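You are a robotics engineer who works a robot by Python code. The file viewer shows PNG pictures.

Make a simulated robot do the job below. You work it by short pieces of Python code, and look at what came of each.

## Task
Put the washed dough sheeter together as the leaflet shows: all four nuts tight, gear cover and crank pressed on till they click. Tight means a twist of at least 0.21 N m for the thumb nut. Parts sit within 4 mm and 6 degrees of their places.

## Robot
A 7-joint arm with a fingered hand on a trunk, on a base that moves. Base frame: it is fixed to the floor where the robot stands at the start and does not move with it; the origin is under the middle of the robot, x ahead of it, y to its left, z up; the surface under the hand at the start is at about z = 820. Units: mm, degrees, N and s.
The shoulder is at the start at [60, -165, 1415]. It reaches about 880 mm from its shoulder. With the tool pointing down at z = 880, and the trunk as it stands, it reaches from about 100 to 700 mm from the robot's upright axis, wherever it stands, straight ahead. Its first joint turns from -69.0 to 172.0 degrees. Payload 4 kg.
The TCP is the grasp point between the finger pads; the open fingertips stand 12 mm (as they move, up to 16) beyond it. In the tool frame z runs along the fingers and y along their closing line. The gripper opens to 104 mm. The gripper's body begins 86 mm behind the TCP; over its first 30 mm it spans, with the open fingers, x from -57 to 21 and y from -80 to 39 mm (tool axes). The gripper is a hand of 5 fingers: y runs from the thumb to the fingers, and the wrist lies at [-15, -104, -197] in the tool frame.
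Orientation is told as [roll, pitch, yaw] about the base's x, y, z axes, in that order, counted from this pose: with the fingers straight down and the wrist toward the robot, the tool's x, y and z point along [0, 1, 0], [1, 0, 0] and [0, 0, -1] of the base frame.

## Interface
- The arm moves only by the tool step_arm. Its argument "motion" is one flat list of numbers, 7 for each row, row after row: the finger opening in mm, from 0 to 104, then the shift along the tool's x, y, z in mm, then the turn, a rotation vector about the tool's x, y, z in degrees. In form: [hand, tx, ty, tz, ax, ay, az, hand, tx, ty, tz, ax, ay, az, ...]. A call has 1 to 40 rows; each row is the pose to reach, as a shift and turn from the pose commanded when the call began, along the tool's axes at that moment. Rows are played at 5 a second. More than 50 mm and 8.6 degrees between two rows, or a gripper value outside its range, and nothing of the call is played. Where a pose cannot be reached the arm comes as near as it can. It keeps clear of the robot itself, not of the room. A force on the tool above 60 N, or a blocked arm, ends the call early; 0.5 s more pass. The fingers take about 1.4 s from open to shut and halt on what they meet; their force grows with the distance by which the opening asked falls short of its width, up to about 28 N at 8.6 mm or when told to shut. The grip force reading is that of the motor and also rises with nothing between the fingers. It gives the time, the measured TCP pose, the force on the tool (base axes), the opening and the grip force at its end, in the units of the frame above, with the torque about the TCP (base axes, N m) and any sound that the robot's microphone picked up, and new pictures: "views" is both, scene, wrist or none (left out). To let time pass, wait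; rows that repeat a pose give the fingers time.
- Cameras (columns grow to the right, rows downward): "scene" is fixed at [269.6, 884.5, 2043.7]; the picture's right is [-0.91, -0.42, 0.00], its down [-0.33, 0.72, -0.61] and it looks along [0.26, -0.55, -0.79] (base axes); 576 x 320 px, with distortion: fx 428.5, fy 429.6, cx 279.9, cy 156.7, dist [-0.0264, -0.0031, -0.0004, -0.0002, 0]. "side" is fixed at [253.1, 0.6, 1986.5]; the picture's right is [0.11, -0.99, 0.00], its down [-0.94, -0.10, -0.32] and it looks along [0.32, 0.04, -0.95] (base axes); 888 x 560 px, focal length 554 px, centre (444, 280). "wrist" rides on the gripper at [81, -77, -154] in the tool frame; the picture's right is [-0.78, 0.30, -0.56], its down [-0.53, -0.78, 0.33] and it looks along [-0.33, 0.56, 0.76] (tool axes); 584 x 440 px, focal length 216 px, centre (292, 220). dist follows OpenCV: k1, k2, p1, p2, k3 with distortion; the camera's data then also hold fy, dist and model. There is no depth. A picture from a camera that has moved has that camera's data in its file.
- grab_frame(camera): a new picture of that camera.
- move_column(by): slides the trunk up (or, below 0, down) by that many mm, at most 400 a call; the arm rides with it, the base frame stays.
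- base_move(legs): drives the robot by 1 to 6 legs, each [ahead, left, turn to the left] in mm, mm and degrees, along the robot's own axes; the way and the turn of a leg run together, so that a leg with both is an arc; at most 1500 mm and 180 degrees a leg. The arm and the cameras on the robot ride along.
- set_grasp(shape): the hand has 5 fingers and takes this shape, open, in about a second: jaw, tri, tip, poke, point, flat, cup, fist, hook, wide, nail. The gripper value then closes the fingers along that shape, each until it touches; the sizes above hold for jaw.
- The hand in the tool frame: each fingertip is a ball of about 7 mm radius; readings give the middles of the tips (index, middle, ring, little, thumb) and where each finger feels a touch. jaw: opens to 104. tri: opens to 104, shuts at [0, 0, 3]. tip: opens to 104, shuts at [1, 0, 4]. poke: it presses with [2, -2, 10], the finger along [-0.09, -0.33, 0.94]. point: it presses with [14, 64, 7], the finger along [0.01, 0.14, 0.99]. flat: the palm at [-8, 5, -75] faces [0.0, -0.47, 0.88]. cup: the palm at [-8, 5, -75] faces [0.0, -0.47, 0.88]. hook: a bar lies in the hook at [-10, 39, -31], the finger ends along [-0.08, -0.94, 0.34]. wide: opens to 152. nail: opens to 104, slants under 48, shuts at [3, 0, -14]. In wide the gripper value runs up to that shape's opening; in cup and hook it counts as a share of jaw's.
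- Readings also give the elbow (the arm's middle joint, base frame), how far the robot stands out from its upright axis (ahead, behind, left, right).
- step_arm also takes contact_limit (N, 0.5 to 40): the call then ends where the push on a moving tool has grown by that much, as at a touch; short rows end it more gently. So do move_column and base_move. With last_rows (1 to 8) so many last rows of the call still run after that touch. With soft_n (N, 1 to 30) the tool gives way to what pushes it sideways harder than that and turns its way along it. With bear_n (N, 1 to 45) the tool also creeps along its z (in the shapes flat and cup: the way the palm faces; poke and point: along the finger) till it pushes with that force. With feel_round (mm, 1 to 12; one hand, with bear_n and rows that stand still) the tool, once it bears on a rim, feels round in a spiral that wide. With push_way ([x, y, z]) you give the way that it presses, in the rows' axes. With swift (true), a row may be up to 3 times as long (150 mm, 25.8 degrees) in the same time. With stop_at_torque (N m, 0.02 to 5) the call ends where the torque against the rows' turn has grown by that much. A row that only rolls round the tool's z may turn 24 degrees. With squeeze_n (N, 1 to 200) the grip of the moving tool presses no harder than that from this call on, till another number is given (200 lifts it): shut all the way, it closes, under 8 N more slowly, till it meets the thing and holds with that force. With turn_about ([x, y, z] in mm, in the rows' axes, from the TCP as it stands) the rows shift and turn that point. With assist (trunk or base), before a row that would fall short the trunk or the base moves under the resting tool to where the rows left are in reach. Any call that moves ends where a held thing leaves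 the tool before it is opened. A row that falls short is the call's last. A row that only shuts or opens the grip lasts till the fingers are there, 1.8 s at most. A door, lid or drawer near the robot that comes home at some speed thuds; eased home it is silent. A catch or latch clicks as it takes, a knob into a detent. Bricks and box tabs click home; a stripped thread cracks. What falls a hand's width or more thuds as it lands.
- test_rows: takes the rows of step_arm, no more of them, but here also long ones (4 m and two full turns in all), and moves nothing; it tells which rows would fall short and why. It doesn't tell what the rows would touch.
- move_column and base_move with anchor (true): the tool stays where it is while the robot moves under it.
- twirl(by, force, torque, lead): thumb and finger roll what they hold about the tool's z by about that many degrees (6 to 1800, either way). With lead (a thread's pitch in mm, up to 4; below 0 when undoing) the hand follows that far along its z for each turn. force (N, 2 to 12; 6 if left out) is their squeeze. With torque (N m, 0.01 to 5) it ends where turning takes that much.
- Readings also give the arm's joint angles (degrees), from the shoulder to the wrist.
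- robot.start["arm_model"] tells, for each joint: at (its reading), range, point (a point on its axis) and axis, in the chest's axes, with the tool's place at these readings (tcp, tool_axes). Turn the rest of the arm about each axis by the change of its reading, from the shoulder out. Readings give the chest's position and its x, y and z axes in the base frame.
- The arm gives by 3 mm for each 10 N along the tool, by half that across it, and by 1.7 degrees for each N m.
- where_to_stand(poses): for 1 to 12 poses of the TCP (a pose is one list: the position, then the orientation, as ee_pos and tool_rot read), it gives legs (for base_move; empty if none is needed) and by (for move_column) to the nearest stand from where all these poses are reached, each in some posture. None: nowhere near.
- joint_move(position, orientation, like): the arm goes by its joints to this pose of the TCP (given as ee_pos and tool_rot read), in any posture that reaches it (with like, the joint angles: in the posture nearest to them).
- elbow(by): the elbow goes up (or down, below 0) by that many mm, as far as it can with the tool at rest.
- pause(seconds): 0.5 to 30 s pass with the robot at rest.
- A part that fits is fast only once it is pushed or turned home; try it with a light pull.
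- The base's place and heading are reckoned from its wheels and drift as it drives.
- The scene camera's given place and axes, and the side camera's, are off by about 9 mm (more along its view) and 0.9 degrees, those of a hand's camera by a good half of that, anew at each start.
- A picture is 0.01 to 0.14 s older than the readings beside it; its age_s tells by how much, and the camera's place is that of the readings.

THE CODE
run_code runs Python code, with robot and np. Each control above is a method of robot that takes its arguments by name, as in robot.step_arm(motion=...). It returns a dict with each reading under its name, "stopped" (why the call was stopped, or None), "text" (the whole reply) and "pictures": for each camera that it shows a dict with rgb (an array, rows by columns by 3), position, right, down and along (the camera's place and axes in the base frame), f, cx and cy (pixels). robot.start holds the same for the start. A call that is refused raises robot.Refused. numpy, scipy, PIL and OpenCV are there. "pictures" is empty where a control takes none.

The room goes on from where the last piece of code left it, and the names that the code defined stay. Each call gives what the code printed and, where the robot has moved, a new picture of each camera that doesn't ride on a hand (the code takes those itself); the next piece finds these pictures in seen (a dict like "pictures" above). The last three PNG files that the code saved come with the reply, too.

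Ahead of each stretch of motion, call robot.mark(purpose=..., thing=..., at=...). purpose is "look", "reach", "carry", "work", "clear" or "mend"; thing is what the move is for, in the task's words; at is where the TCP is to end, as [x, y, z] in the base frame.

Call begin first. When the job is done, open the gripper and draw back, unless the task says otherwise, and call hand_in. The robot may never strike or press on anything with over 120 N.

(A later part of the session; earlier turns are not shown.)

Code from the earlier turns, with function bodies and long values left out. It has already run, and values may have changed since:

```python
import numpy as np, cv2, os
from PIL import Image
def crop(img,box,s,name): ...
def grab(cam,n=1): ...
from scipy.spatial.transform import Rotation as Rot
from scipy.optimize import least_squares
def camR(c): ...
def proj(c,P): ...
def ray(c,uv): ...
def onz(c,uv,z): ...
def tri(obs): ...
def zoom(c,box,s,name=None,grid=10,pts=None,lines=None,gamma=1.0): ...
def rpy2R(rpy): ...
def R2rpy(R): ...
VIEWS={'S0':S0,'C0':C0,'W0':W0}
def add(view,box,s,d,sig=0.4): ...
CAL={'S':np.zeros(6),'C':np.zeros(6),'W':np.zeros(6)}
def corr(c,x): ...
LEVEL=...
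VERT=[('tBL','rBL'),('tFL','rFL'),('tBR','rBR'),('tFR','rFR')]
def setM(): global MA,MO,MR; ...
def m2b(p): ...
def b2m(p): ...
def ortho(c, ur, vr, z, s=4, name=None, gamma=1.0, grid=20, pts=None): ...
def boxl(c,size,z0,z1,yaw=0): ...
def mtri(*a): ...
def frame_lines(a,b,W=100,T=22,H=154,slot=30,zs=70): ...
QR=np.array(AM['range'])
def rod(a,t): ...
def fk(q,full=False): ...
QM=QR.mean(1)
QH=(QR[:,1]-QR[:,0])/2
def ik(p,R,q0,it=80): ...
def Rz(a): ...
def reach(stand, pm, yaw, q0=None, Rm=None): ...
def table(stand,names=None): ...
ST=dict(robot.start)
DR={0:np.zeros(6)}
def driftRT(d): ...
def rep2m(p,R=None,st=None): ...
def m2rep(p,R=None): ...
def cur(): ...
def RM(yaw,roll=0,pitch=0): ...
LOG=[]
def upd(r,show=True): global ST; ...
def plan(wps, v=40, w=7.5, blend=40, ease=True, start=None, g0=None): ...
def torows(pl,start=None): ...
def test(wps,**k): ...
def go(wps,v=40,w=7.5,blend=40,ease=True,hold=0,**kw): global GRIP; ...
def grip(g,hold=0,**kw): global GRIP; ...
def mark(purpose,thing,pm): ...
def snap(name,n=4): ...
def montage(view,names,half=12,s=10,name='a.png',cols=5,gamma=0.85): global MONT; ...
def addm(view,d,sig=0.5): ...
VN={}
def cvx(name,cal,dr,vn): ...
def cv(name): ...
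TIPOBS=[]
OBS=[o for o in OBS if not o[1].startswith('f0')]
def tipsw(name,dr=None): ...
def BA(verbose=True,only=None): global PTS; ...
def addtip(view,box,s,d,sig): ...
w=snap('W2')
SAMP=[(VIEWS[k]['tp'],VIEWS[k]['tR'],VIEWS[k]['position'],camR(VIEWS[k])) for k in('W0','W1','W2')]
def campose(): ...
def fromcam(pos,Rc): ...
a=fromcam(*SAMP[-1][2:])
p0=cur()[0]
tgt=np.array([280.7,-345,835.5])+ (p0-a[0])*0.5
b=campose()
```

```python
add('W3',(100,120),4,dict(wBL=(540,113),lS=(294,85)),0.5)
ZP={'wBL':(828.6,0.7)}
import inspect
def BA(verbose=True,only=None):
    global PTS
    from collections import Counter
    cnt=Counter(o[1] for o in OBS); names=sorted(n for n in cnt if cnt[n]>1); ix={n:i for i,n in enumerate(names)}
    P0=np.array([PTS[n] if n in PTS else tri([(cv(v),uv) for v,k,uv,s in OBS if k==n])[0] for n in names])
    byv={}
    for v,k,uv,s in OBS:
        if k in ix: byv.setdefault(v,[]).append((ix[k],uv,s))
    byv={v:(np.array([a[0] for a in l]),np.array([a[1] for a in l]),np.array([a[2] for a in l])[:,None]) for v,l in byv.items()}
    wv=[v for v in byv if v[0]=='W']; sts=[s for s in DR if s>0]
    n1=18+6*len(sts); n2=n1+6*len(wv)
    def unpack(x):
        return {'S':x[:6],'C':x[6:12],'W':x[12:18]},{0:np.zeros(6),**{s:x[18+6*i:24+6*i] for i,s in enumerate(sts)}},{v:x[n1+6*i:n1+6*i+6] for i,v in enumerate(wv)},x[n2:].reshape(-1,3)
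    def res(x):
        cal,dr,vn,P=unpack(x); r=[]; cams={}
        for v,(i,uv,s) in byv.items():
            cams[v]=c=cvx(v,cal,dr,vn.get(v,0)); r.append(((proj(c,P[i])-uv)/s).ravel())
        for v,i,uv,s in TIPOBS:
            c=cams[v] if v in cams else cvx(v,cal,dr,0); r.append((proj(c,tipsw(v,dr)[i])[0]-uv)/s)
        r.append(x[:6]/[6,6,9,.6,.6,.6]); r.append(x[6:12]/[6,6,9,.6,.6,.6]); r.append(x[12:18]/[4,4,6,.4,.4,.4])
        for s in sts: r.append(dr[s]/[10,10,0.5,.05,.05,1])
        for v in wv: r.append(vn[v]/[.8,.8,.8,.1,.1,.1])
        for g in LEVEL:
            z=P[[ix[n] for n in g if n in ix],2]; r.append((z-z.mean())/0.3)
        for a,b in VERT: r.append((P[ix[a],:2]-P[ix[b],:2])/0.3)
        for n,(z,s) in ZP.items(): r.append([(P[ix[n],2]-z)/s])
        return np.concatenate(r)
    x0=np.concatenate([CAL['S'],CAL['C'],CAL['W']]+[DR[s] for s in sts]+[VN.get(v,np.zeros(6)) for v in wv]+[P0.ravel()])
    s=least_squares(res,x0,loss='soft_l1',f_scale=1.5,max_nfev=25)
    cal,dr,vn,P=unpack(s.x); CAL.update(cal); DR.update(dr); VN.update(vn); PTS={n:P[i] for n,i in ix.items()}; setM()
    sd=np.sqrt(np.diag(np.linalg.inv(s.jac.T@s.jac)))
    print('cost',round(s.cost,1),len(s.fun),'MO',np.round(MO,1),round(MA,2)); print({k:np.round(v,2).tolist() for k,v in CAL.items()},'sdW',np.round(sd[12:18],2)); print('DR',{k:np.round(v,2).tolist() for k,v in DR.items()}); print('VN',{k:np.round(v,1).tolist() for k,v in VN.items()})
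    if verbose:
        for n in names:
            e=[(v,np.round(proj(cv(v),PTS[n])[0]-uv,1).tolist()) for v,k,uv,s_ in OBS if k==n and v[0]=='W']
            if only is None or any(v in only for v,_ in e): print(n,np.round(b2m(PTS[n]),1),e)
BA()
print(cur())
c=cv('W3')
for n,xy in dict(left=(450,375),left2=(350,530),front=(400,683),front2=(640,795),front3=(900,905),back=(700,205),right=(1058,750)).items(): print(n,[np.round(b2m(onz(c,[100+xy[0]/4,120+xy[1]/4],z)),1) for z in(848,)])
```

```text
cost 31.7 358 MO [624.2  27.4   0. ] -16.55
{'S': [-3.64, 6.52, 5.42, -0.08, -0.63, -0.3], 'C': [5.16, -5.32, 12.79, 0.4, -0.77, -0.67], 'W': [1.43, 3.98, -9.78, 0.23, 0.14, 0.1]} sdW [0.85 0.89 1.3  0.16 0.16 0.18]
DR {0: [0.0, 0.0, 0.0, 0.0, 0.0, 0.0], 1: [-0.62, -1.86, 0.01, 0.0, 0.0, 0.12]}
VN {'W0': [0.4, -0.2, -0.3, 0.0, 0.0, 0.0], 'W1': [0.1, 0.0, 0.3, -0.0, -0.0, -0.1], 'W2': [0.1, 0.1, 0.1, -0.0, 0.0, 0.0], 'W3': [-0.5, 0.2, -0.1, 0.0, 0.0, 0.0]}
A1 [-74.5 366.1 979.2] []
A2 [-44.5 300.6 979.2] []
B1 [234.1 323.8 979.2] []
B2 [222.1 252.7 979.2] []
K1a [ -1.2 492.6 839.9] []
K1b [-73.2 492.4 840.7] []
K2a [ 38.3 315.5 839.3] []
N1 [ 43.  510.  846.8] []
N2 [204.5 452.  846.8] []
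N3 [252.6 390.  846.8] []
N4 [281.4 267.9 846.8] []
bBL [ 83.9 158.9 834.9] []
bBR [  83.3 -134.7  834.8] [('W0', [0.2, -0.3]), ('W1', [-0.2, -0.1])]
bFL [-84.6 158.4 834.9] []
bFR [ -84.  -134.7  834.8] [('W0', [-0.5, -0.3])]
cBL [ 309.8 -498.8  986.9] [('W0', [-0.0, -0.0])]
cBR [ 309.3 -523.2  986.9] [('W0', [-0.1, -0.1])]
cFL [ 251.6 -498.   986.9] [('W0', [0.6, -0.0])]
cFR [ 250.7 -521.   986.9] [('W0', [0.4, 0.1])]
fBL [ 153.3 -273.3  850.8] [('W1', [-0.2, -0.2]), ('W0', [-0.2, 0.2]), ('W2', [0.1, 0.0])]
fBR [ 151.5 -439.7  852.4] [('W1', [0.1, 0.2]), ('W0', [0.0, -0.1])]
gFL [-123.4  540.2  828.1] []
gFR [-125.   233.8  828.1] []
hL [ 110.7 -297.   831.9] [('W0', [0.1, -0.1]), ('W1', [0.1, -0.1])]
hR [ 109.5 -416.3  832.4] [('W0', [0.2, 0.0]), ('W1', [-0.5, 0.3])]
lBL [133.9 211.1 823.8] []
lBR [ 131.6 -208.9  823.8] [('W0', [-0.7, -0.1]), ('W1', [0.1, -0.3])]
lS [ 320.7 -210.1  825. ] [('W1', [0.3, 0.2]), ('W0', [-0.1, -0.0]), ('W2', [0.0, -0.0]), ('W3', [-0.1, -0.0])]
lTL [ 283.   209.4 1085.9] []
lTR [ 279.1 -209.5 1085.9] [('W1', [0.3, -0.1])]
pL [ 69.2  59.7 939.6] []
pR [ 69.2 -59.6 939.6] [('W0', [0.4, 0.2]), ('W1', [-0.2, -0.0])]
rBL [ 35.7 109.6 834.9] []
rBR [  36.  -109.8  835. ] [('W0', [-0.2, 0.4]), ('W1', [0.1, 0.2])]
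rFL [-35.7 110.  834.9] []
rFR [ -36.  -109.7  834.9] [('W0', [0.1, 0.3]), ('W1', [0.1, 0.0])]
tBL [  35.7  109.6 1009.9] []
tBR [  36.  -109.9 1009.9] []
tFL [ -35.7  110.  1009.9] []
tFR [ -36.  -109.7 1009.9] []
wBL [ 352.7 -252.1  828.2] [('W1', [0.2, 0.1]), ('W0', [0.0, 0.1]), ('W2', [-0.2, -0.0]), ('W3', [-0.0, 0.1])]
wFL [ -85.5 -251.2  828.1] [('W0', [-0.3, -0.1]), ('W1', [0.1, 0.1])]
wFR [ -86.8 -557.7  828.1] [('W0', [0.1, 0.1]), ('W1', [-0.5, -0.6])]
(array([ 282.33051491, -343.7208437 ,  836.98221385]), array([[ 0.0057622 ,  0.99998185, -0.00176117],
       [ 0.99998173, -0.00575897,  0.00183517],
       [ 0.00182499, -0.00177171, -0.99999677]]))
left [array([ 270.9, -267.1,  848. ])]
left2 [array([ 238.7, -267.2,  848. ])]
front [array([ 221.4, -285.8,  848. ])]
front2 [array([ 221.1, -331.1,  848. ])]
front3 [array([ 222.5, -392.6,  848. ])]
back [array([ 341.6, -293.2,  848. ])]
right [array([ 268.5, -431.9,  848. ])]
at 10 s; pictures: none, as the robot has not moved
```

```python
def cur():
    p,R=rep2m(ST['ee_pos'],rpy2R(ST['tool_rot']))
    if CP is not None and CP[0]==ST['ee_pos']:
        p2,R2=fromcam(*CP[1]); return (p+p2)/2,Rot.from_matrix([R,R2]).mean().as_matrix()
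    return p,R
CP=None
def upd(r,show=True):
    global ST,CP
    ST={**{k:v for k,v in ST.items() if k not in('touch','mean force')},**{k:v for k,v in r.items() if k!='pictures'}}; LOG.append(r['text'])
    campose(); CP=(ST['ee_pos'],SAMP[-1][2:])
    if show:
        p,R=cur()
        known={'stopped','text','pictures','ee_pos','tool_rot','ft_force','torque','finger_gap','grip_force','shape','fingertips','joint angles','elbow','trunk travel left (down, up)','robot x, y, heading','stands out','chest position','chest axes','time_s',"joints allow a turn about the tool's z of"}
        print('t',r.get('time_s'),'stop',r['stopped'],'| M',np.round(p,1),np.round(R2rpy(R),1),'F',np.round(MR.T@np.array(ST['ft_force']),1),'T',np.round(MR.T@np.array(ST['torque']),2),'gap',ST['finger_gap'],'gf',ST['grip_force'],'q',np.round(ST['joint angles']).astype(int),'elb',np.round(rep2m(ST['elbow'])).astype(int),{k:v for k,v in r.items() if k not in known})
    return r
mark('carry','tray',(-11.5,6,844))
r=go([((281,-345,880),RM(0))],v=20)
if r['stopped'] is None and 115<ST['finger_gap']<126:
    go([((200,-345,960),),((20,-300,1045),),((-11.5,-20,1050),),((-11.5,6,960),),((-11.5,6,890),)],blend=70)
    print(ST['fingertips'])
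    snap('W4');snap('S4');snap('C4')
    zoom(cv('W4'),(0,0,584,440),2.4,'a.png',grid=20,pts=list(PTS.values()))
```

```text
t 11.9 stop None | M [ 281.1 -345.   878.2] [-0.1 -0.   0.3] F [-0.2  0.2 -2.2] T [ 0.02 -0.01 -0.05] gap 116.4 gf 14.9 q [ 25  37 -10  65  30 -52  12] elb [-143 -400 1098] {'touch': [[7.2, 56.3, -10.6], [-10.5, 55.1, 1.8], [-26.8, 56.1, -3.9], None, [1.5, -63.5, -9.5]]}
t 16.5 stop None | M [-10.4   6.8 889.1] [-0.  -0.1  0.4] F [ 0.1  0.8 -1.1] T [ 0.03 -0.02 -0.02] gap 115.7 gf 15.0 q [ 25  25 -65 111  -4 -94  81] elb [-156 -326 1058] {'touch': [[6.5, 54.6, -9.0], [-9.9, 55.2, 1.9], [-27.3, 55.2, -2.3], None, [1.4, -64.1, -9.2]]}
[[6.3, 60.3, 1.1], [-11.0, 59.7, 1.8], [-26.5, 59.2, 1.0], [-43.0, 57.1, -19.1], [1.1, -70.5, -3.6]]
at 17 s; pictures: scene, side, a.png
```

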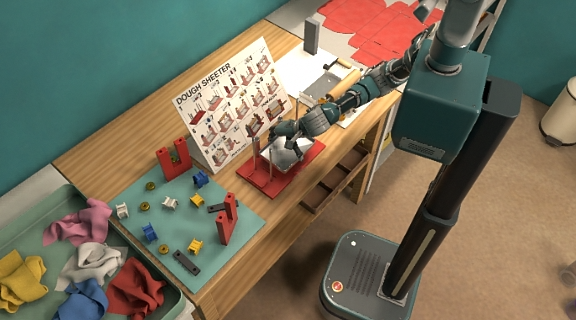

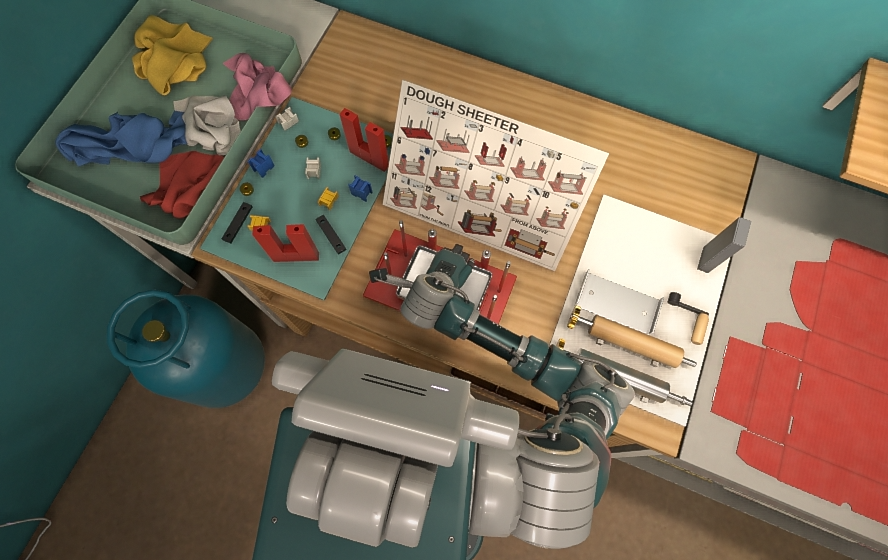

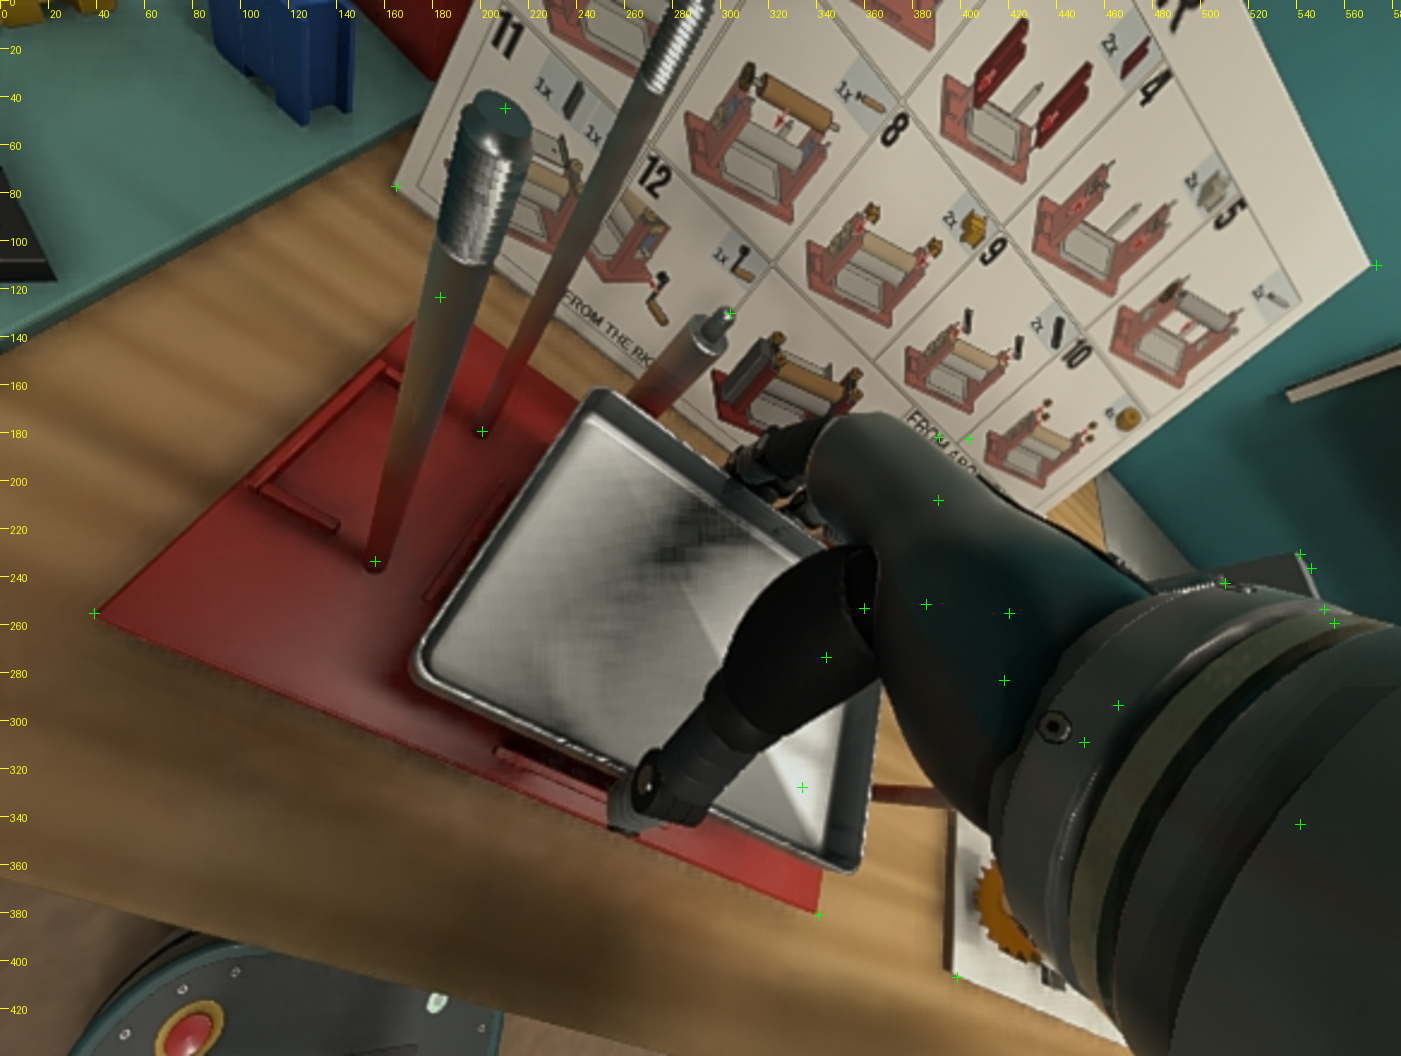

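```python
zoom(cv('W4'),(20,120,380,400),4,'a.png',gamma=0.75)
montage('W4',['bFL','bFR','rFL','rBL','tFL','pL','lBL','lTR','wFL','cBL'],name='b.png',gamma=0.75)
c=cv('W4')
# leaflet rectified
A,B,C_,D=[PTS[k] for k in('lTL','lTR','lBR','lBL')]
s,t=np.meshgrid(np.linspace(0,1,1700),np.linspace(0.1,1,1080))
P=(A*(1-s[...,None])+B*s[...,None])*(1-t[...,None])+(D*(1-s[...,None])+C_*s[...,None])*t[...,None]
q=(proj(c,P.reshape(-1,3))-.5).astype(np.float32).reshape(1080,1700,2)
o=cv2.remap(c['f32'],q[...,0],q[...,1],cv2.INTER_CUBIC); Image.fromarray(np.clip(o*1.5,0,255).astype(np.uint8)).save('c.png')
```

```text
at 17 s; pictures: a.png, b.png, c.png
```

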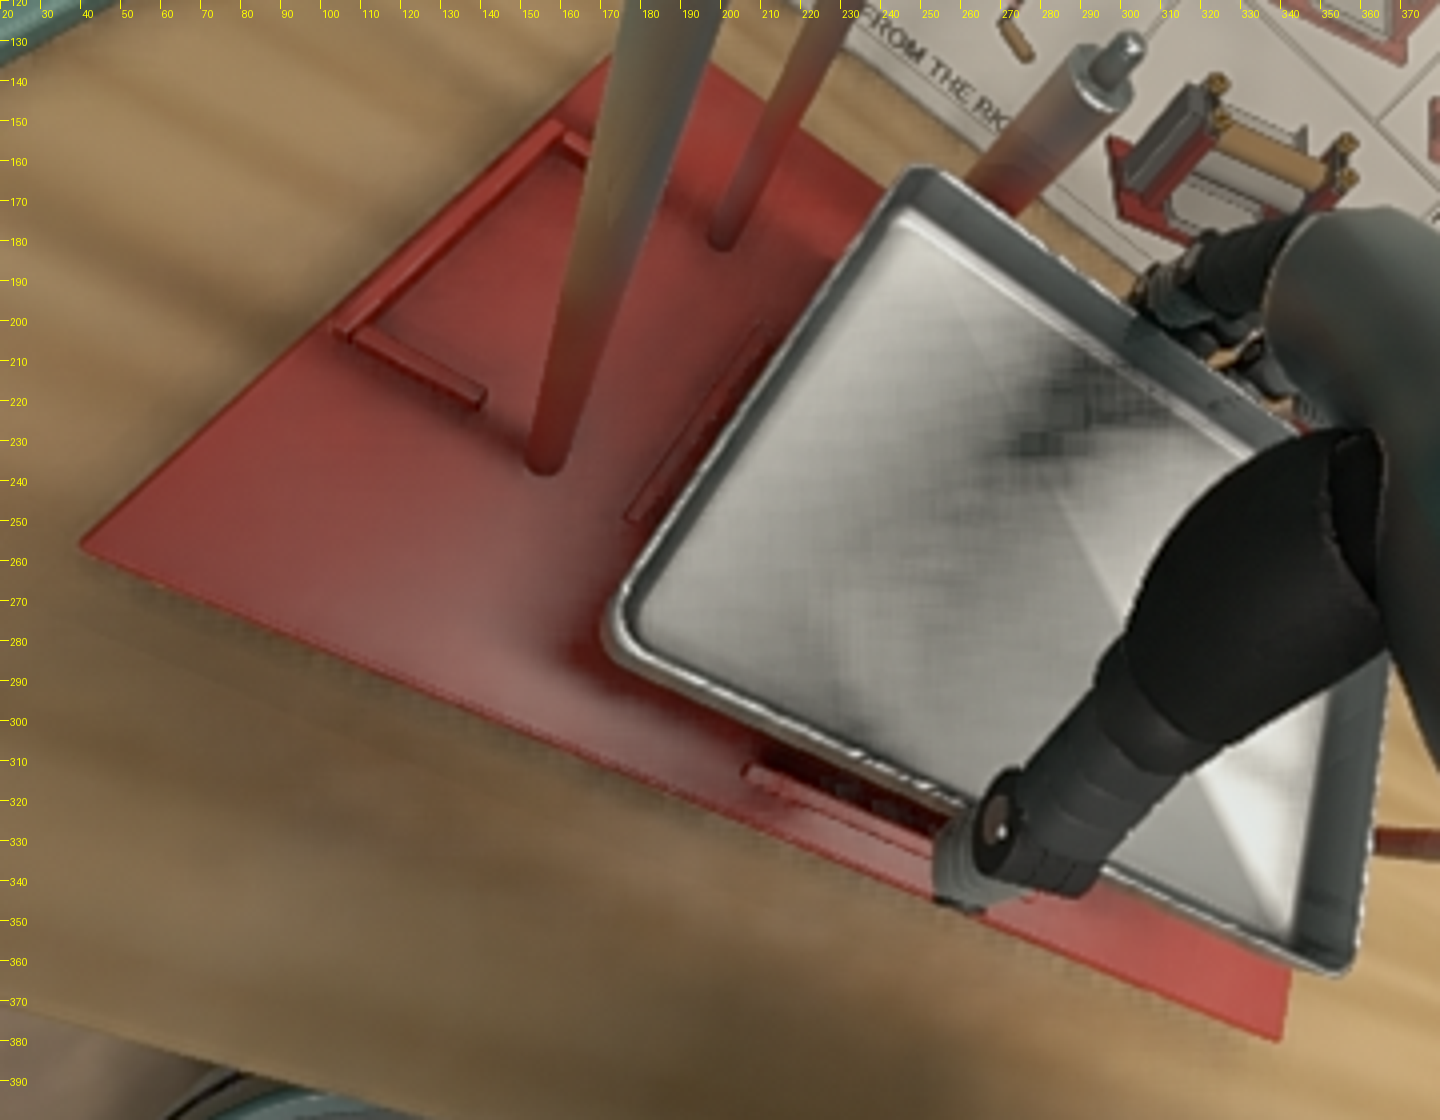

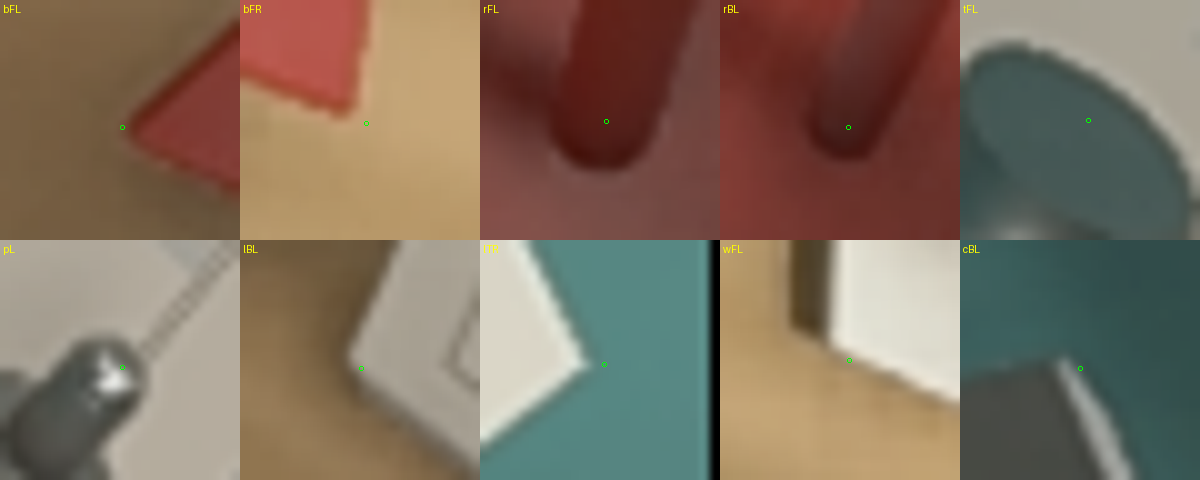

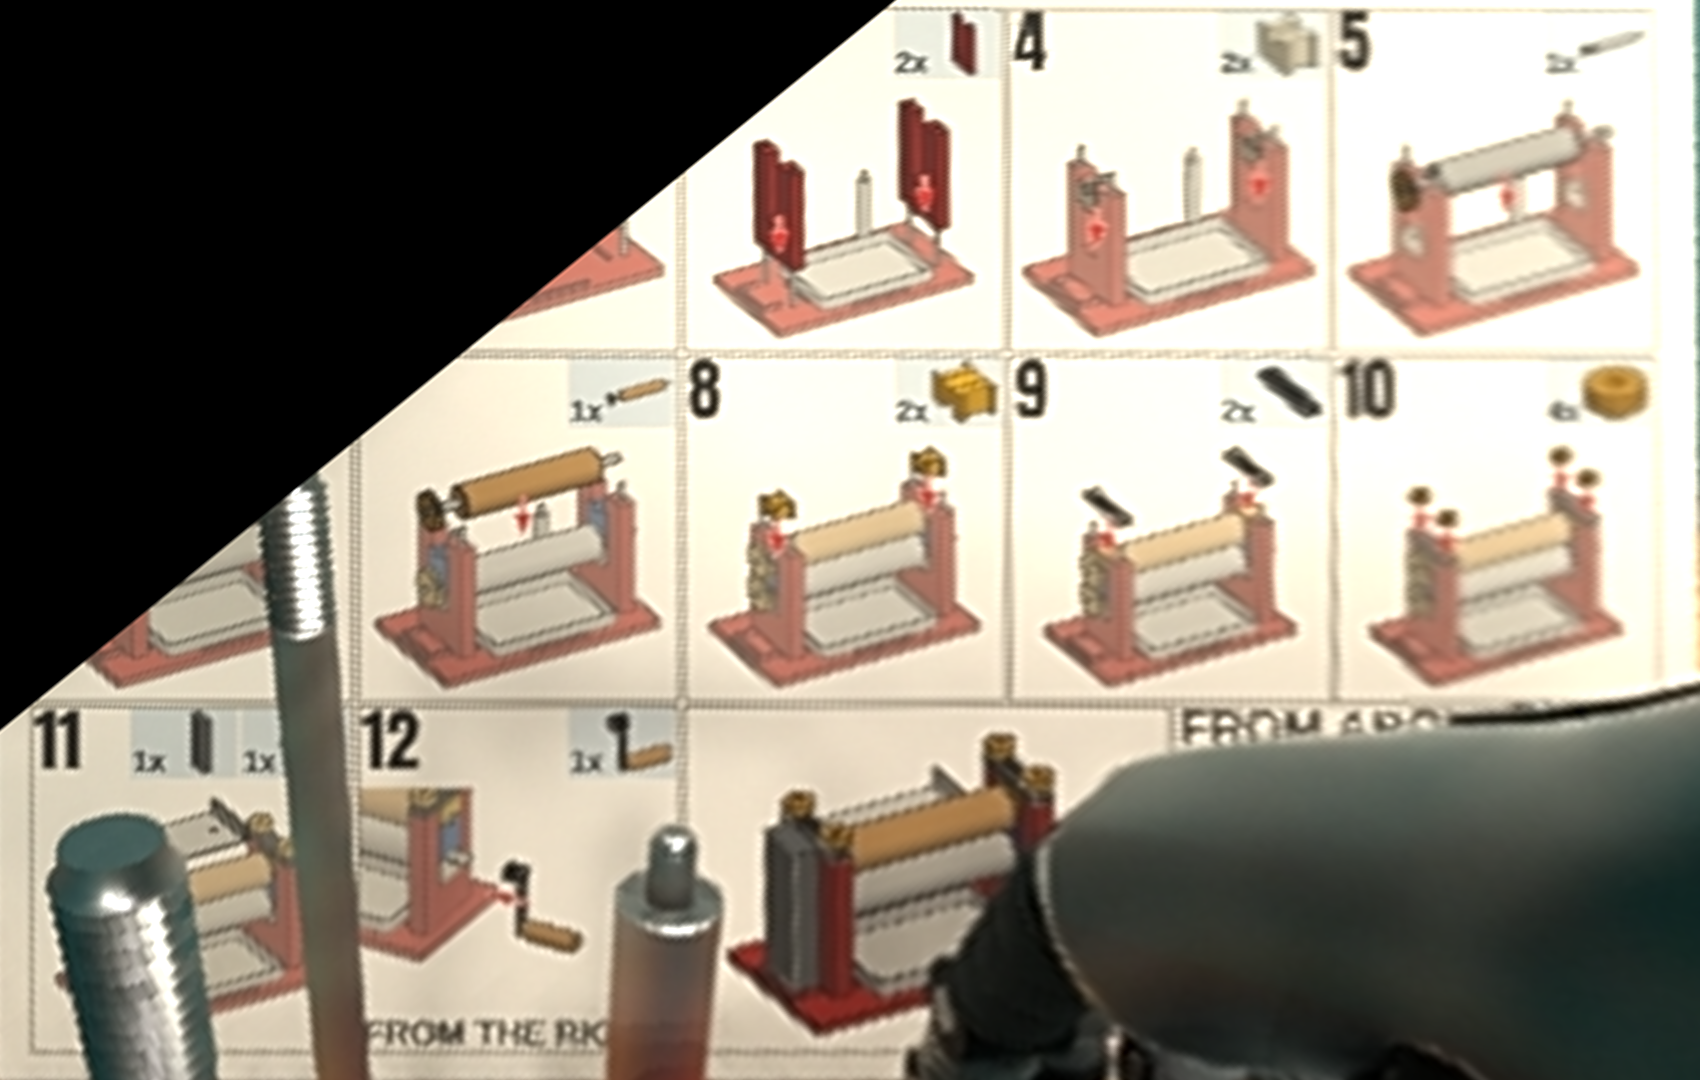

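```python
addm('W4',dict(bFL=(122,126),bFR=(353,116),rFL=(607,122),rBL=(847,126),pL=(112,368),lBL=(346,360),lTR=(589,365),wFL=(830,349),cBL=(1057,358)),0.6)
addm('W4',dict(tFL=(1077,145)),1.5)
BA(only=['W4']); print(cur()[0])
c=cv('W4')
f=lambda xy,z:np.round(b2m(onz(c,[20+xy[0]/4,120+xy[1]/4],z)),1)
print('left ridge',f((625,515),839),f((763,320),839),f((641,521),839))
print('front ridge',f((752,759),839),f((744,776),839),f((930,835),839),f((925,852),839))
print('cover ridge',f((333,328),839),f((350,338),839),f((555,120),839),f((485,388),839),f((478,404),839),f((368,326),839),f((566,131),839))
zr=cur()[0][2]+10.5
for n,xy in dict(left=(880,205),left2=(640,555),front=(680,683),front2=(950,795),front3=(1280,955),back=(980,198),back2=(1280,418),right=(1385,680),right2=(1359,930)).items(): print(n,f(xy,zr))
ortho(c,(-100,90),(-130,170),839,4,'a.png',gamma=0.7,grid=10)
ortho(cv('S0'),(-100,90),(-130,170),839,4,'b.png',gamma=0.9,grid=10)
```

```text
cost 34.1 384 MO [624.5  27.2   0. ] -16.6
{'S': [-3.91, 6.47, 4.8, -0.09, -0.65, -0.32], 'C': [5.36, -6.1, 11.77, 0.43, -0.75, -0.69], 'W': [1.52, 3.62, -10.38, 0.31, 0.09, 0.09]} sdW [0.75 0.84 1.19 0.14 0.12 0.13]
DR {0: [0.0, 0.0, 0.0, 0.0, 0.0, 0.0], 1: [-0.39, -2.05, 0.08, 0.0, 0.0, 0.1]}
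VN {'W0': [0.2, -0.2, -0.3, 0.0, 0.0, 0.0], 'W1': [-0.1, -0.0, 0.4, -0.0, -0.0, -0.0], 'W2': [0.1, 0.0, 0.1, -0.0, -0.0, 0.0], 'W3': [-0.5, 0.3, -0.1, 0.0, 0.0, 0.0], 'W4': [0.3, 0.0, -0.2, 0.0, -0.0, -0.0]}
bFL [-84.7 158.4 834.9] [('W4', [-0.0, -0.0])]
bFR [ -84.3 -134.6  834.8] [('W0', [-0.6, -0.2]), ('W4', [0.1, -0.1])]
cBL [ 311.2 -498.9  986.3] [('W0', [-0.1, -0.0]), ('W4', [0.2, 0.4])]
lBL [133.6 211.9 824.2] [('W4', [0.2, 0.1])]
lTR [ 279.1 -209.4 1086.2] [('W1', [0.3, -0.1]), ('W4', [-0.0, -0.0])]
pL [ 69.1  59.9 939.7] [('W4', [-0.0, 0.0])]
rBL [ 35.8 109.5 834.9] [('W4', [-0.2, 0.0])]
rFL [-35.8 109.8 834.9] [('W4', [-0.3, -0.1])]
tFL [ -35.8  109.9 1010. ] [('W4', [0.3, 0.1])]
wFL [ -85.6 -251.   827.8] [('W0', [-0.3, -0.0]), ('W1', [0.1, 0.1]), ('W4', [0.3, -0.1])]
[-10.46815339   6.72406172 889.17743409]
left ridge [-40.2  89.4 839. ] [ 19.5  89.3 839. ] [-39.7  85.9 839. ]
front ridge [-73.8  39.  839. ] [-77.4  38.9 839. ] [-73.2  -7.5 839. ] [-76.9  -7.9 839. ]
cover ridge [-34.1 154.5 839. ] [-34.3 151.2 839. ] [ 35.4 154.8 839. ] [-30.2 127.  839. ] [-33.9 125.9 839. ] [-30.4 150.5 839. ] [ 34.5 151.5 839. ]
left [ 24.7  83.  899.7]
left2 [-60.4  83.7 899.7]
front [-74.6  68.5 899.7]
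front2 [-72.7  19.1 899.7]
front3 [-73.7 -63.5 899.7]
back [ 43.7  65.6 899.7]
back2 [ 45.9 -33.  899.7]
right [ -4.9 -84.7 899.7]
right2 [-62.4 -85.6 899.7]
at 17 s; pictures: a.png, b.png
```

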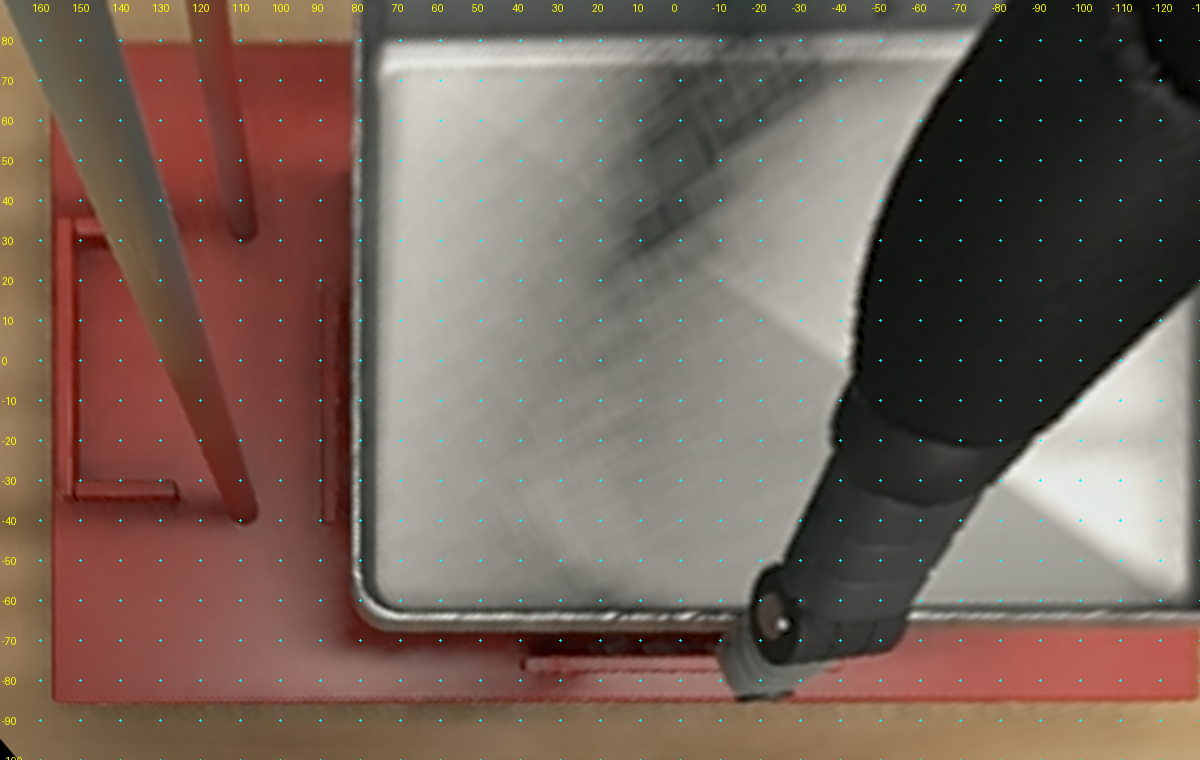

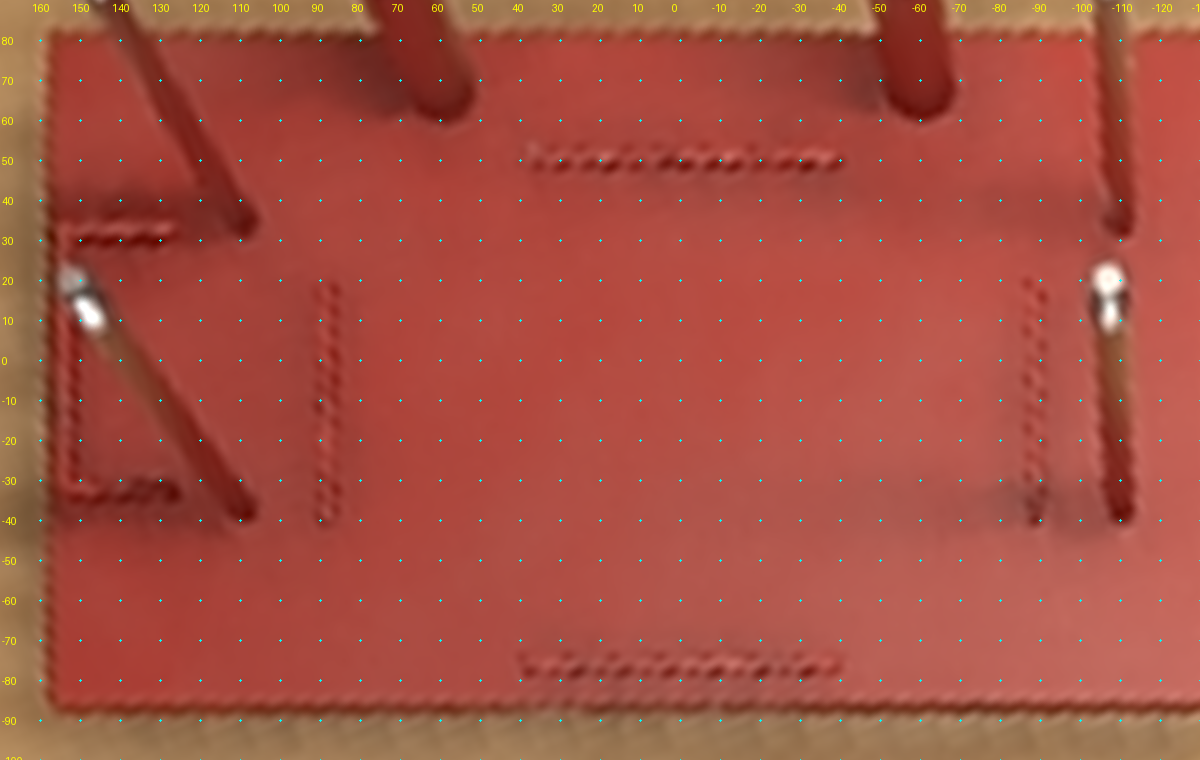

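```python
go([((-8.3,7.5,870),RM(0.1)),((-8.3,7.5,853),)],v=18)
go([((-8.3,7.5,842),RM(0.1))],v=2.5,ease=False,contact_limit=3)
snap('W5')
zoom(cv('W5'),(100,120,400,420),4,'a.png',gamma=0.75,lines=boxl((-12,0),(120,168),835,855)[1:2])
```

```text
t 17.7 stop None | M [ -8.6   8.4 851.8] [ 0.   0.  -0.1] F [ 0.1  0.  -2. ] T [0.03 0.01 0.01] gap 116.2 gf 14.7 q [ 23  24 -66 106  -6 -88  82] elb [-167 -323 1051] {'touch': [[6.3, 55.1, -10.7], [-9.9, 54.7, 1.7], [-27.6, 54.9, -1.0], None, [1.2, -64.7, -8.9]]}
t 19.1 stop stopped in row 4: the force on the tool changed by as much as was asked; the commanded pose now lies on the row's line, as far along as the tool got | M [ -8.4   7.3 847.1] [-0.1 -0.1 -0.1] F [0.4 0.7 0.2] T [ 0.02 -0.11  0.  ] gap 116.9 gf 15.1 q [ 23  24 -66 105  -6 -87  83] elb [-167 -324 1048] {'touch': [[6.9, 55.1, -10.1], [-10.6, 56.7, 4.7], [-27.1, 54.9, -2.8], None, [1.3, -65.5, -9.4]], 'stopped in row 4': "the force on the tool changed by as much as was asked; the commanded pose now lies on the row's line, as far along as the tool got"}
at 19 s; pictures: scene, side, a.png
```

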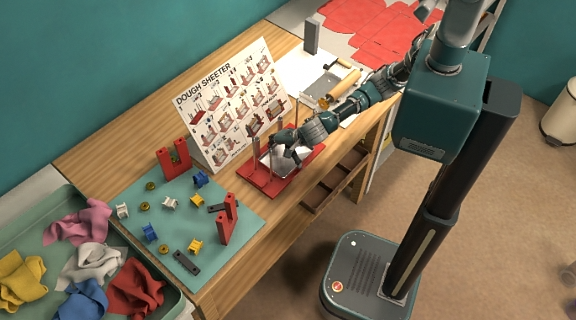

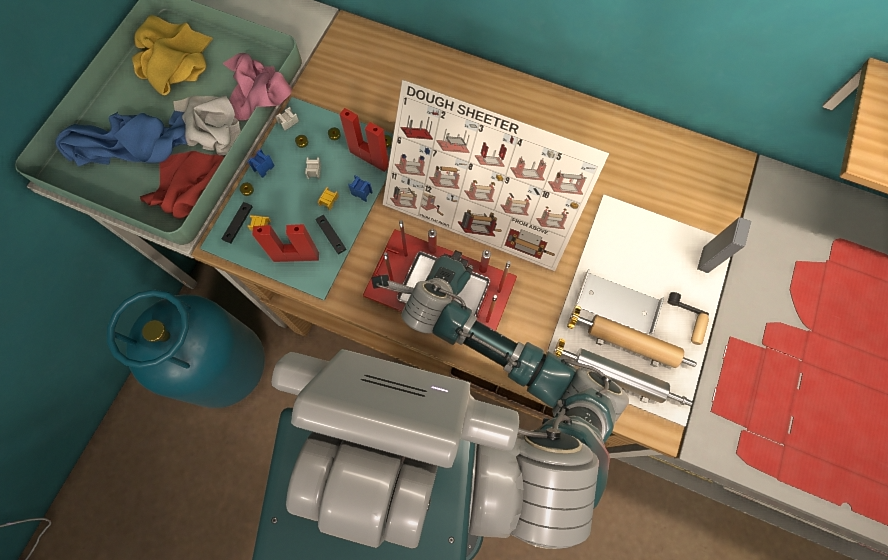

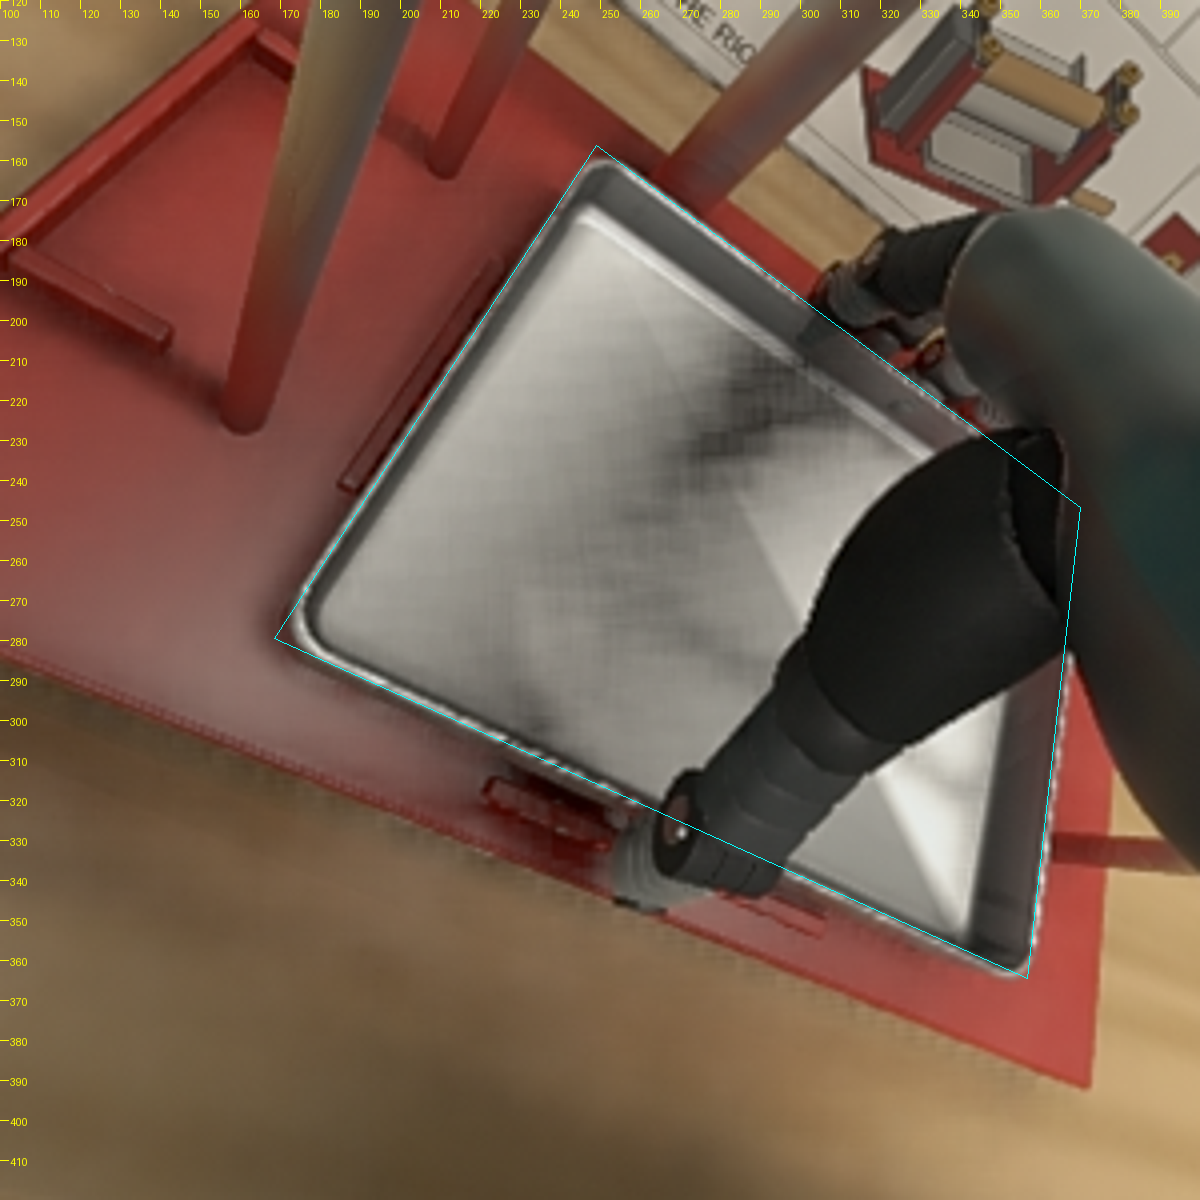

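```python
mark('clear','tray',(-8,7,1070))
grip(134)
go([((-8.3,7.5,900),RM(0),134),((-20,7.5,1075),RM(10),120)])
snap('W6');snap('S6');snap('C6')
zoom(cv('W6'),(120,150,400,400),4,'a.png',gamma=0.75,lines=boxl((-12,0),(120,168),835,855)[1:2])
zoom(cv('C6'),(225,95,335,205),9,'b.png',lines=boxl((-12,0),(120,168),835,855)[1:2])
def track(q,path,stand,k0=0.0):
    Rs=Rz(stand[2]); o=np.array([stand[0],stand[1],stand[3]]); q=np.array(q,float); out=[]
    for pm,Rm,g in path:
        p=Rs.T@(pm-o); R=Rs.T@Rm
        for k in range(12):
            pp,Rt,pts,axs=fk(q,True)
            e=np.r_[p-pp,Rot.from_matrix(R@Rt.T).as_rotvec()*300]
            J=np.vstack([np.cross(axs,pp-pts).T,axs.T*300]); s=(q-QM)/QH
            Wi=np.diag(np.clip(1-np.abs(s)**8,0.02,1)); Jp=Wi@J.T@np.linalg.inv(J@Wi@J.T+np.eye(6)*100)
            dq=Jp@e*0.6+(np.eye(7)-Jp@J)@(-k0*s**3); q=np.clip(q+np.degrees(dq),QR[:,0],QR[:,1])
        pp,Rt,pts,axs=fk(q,True); out.append((q.copy(),np.linalg.norm(pp-p),pts@Rs.T+o))
    return out
pl=plan([((200,-345,960),),((20,-300,1045),),((-11.5,-20,1050),),((-11.5,6,960),),((-11.5,6,890),)],blend=70,start=(np.array([281,-345,878.]),RM(0)))
sp=rep2m(ST['chest position']); print(sp)
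for k0 in(0,0.003,0.01): print(k0,np.round(track([25,37,-10,65,30,-52,12],pl,(sp[0],sp[1],16.7,sp[2]),k0)[-1][0]))
r=test([((-60,200,1060),RM(25))]); print(r.keys())
```

```text
t 21.1 stop None | M [ -8.1   7.7 846.1] [-0.   0.1 -0.1] F [-0.1  1.2 -0.7] T [0.02 0.01 0.01] gap 134.0 gf 0.1 q [ 23  24 -66 105  -6 -87  83] elb [-167 -324 1048] {'mean force': [-0.19, 0.05, -0.02]}
t 23.4 stop None | M [ -20.3    3.7 1075.2] [-0.   0.3 10. ] F [ 1.2  0.3 -0.3] T [ 0.   -0.01  0.  ] gap 117.2 gf 0.1 q [  44   26  -59  132   19 -116   74] elb [ -76 -307 1122] {}
[-430.05501409 -105.62992218 1340.70293415]
0 [ 19.  22. -58. 112.  -8. -93.  74.]
0.003 [ 23.  24. -62. 112.  -5. -93.  79.]
0.01 [ 30.  27. -70. 112.  -0. -93.  86.]
every row is in reach
fingertips at the last pose, as now bent (base frame): [[689.0, 256.0, 1061.0], [692.0, 239.0, 1061.0], [696.0, 223.0, 1064.0], [695.0, 206.0, 1085.0], [558.0, 230.0, 1061.0]]
dict_keys(['stopped', 'text', 'every row is in reach', 'fingertips at the last pose, as now bent (base frame)', 'pictures'])
at 23 s; pictures: scene, side, a.png, b.png
```

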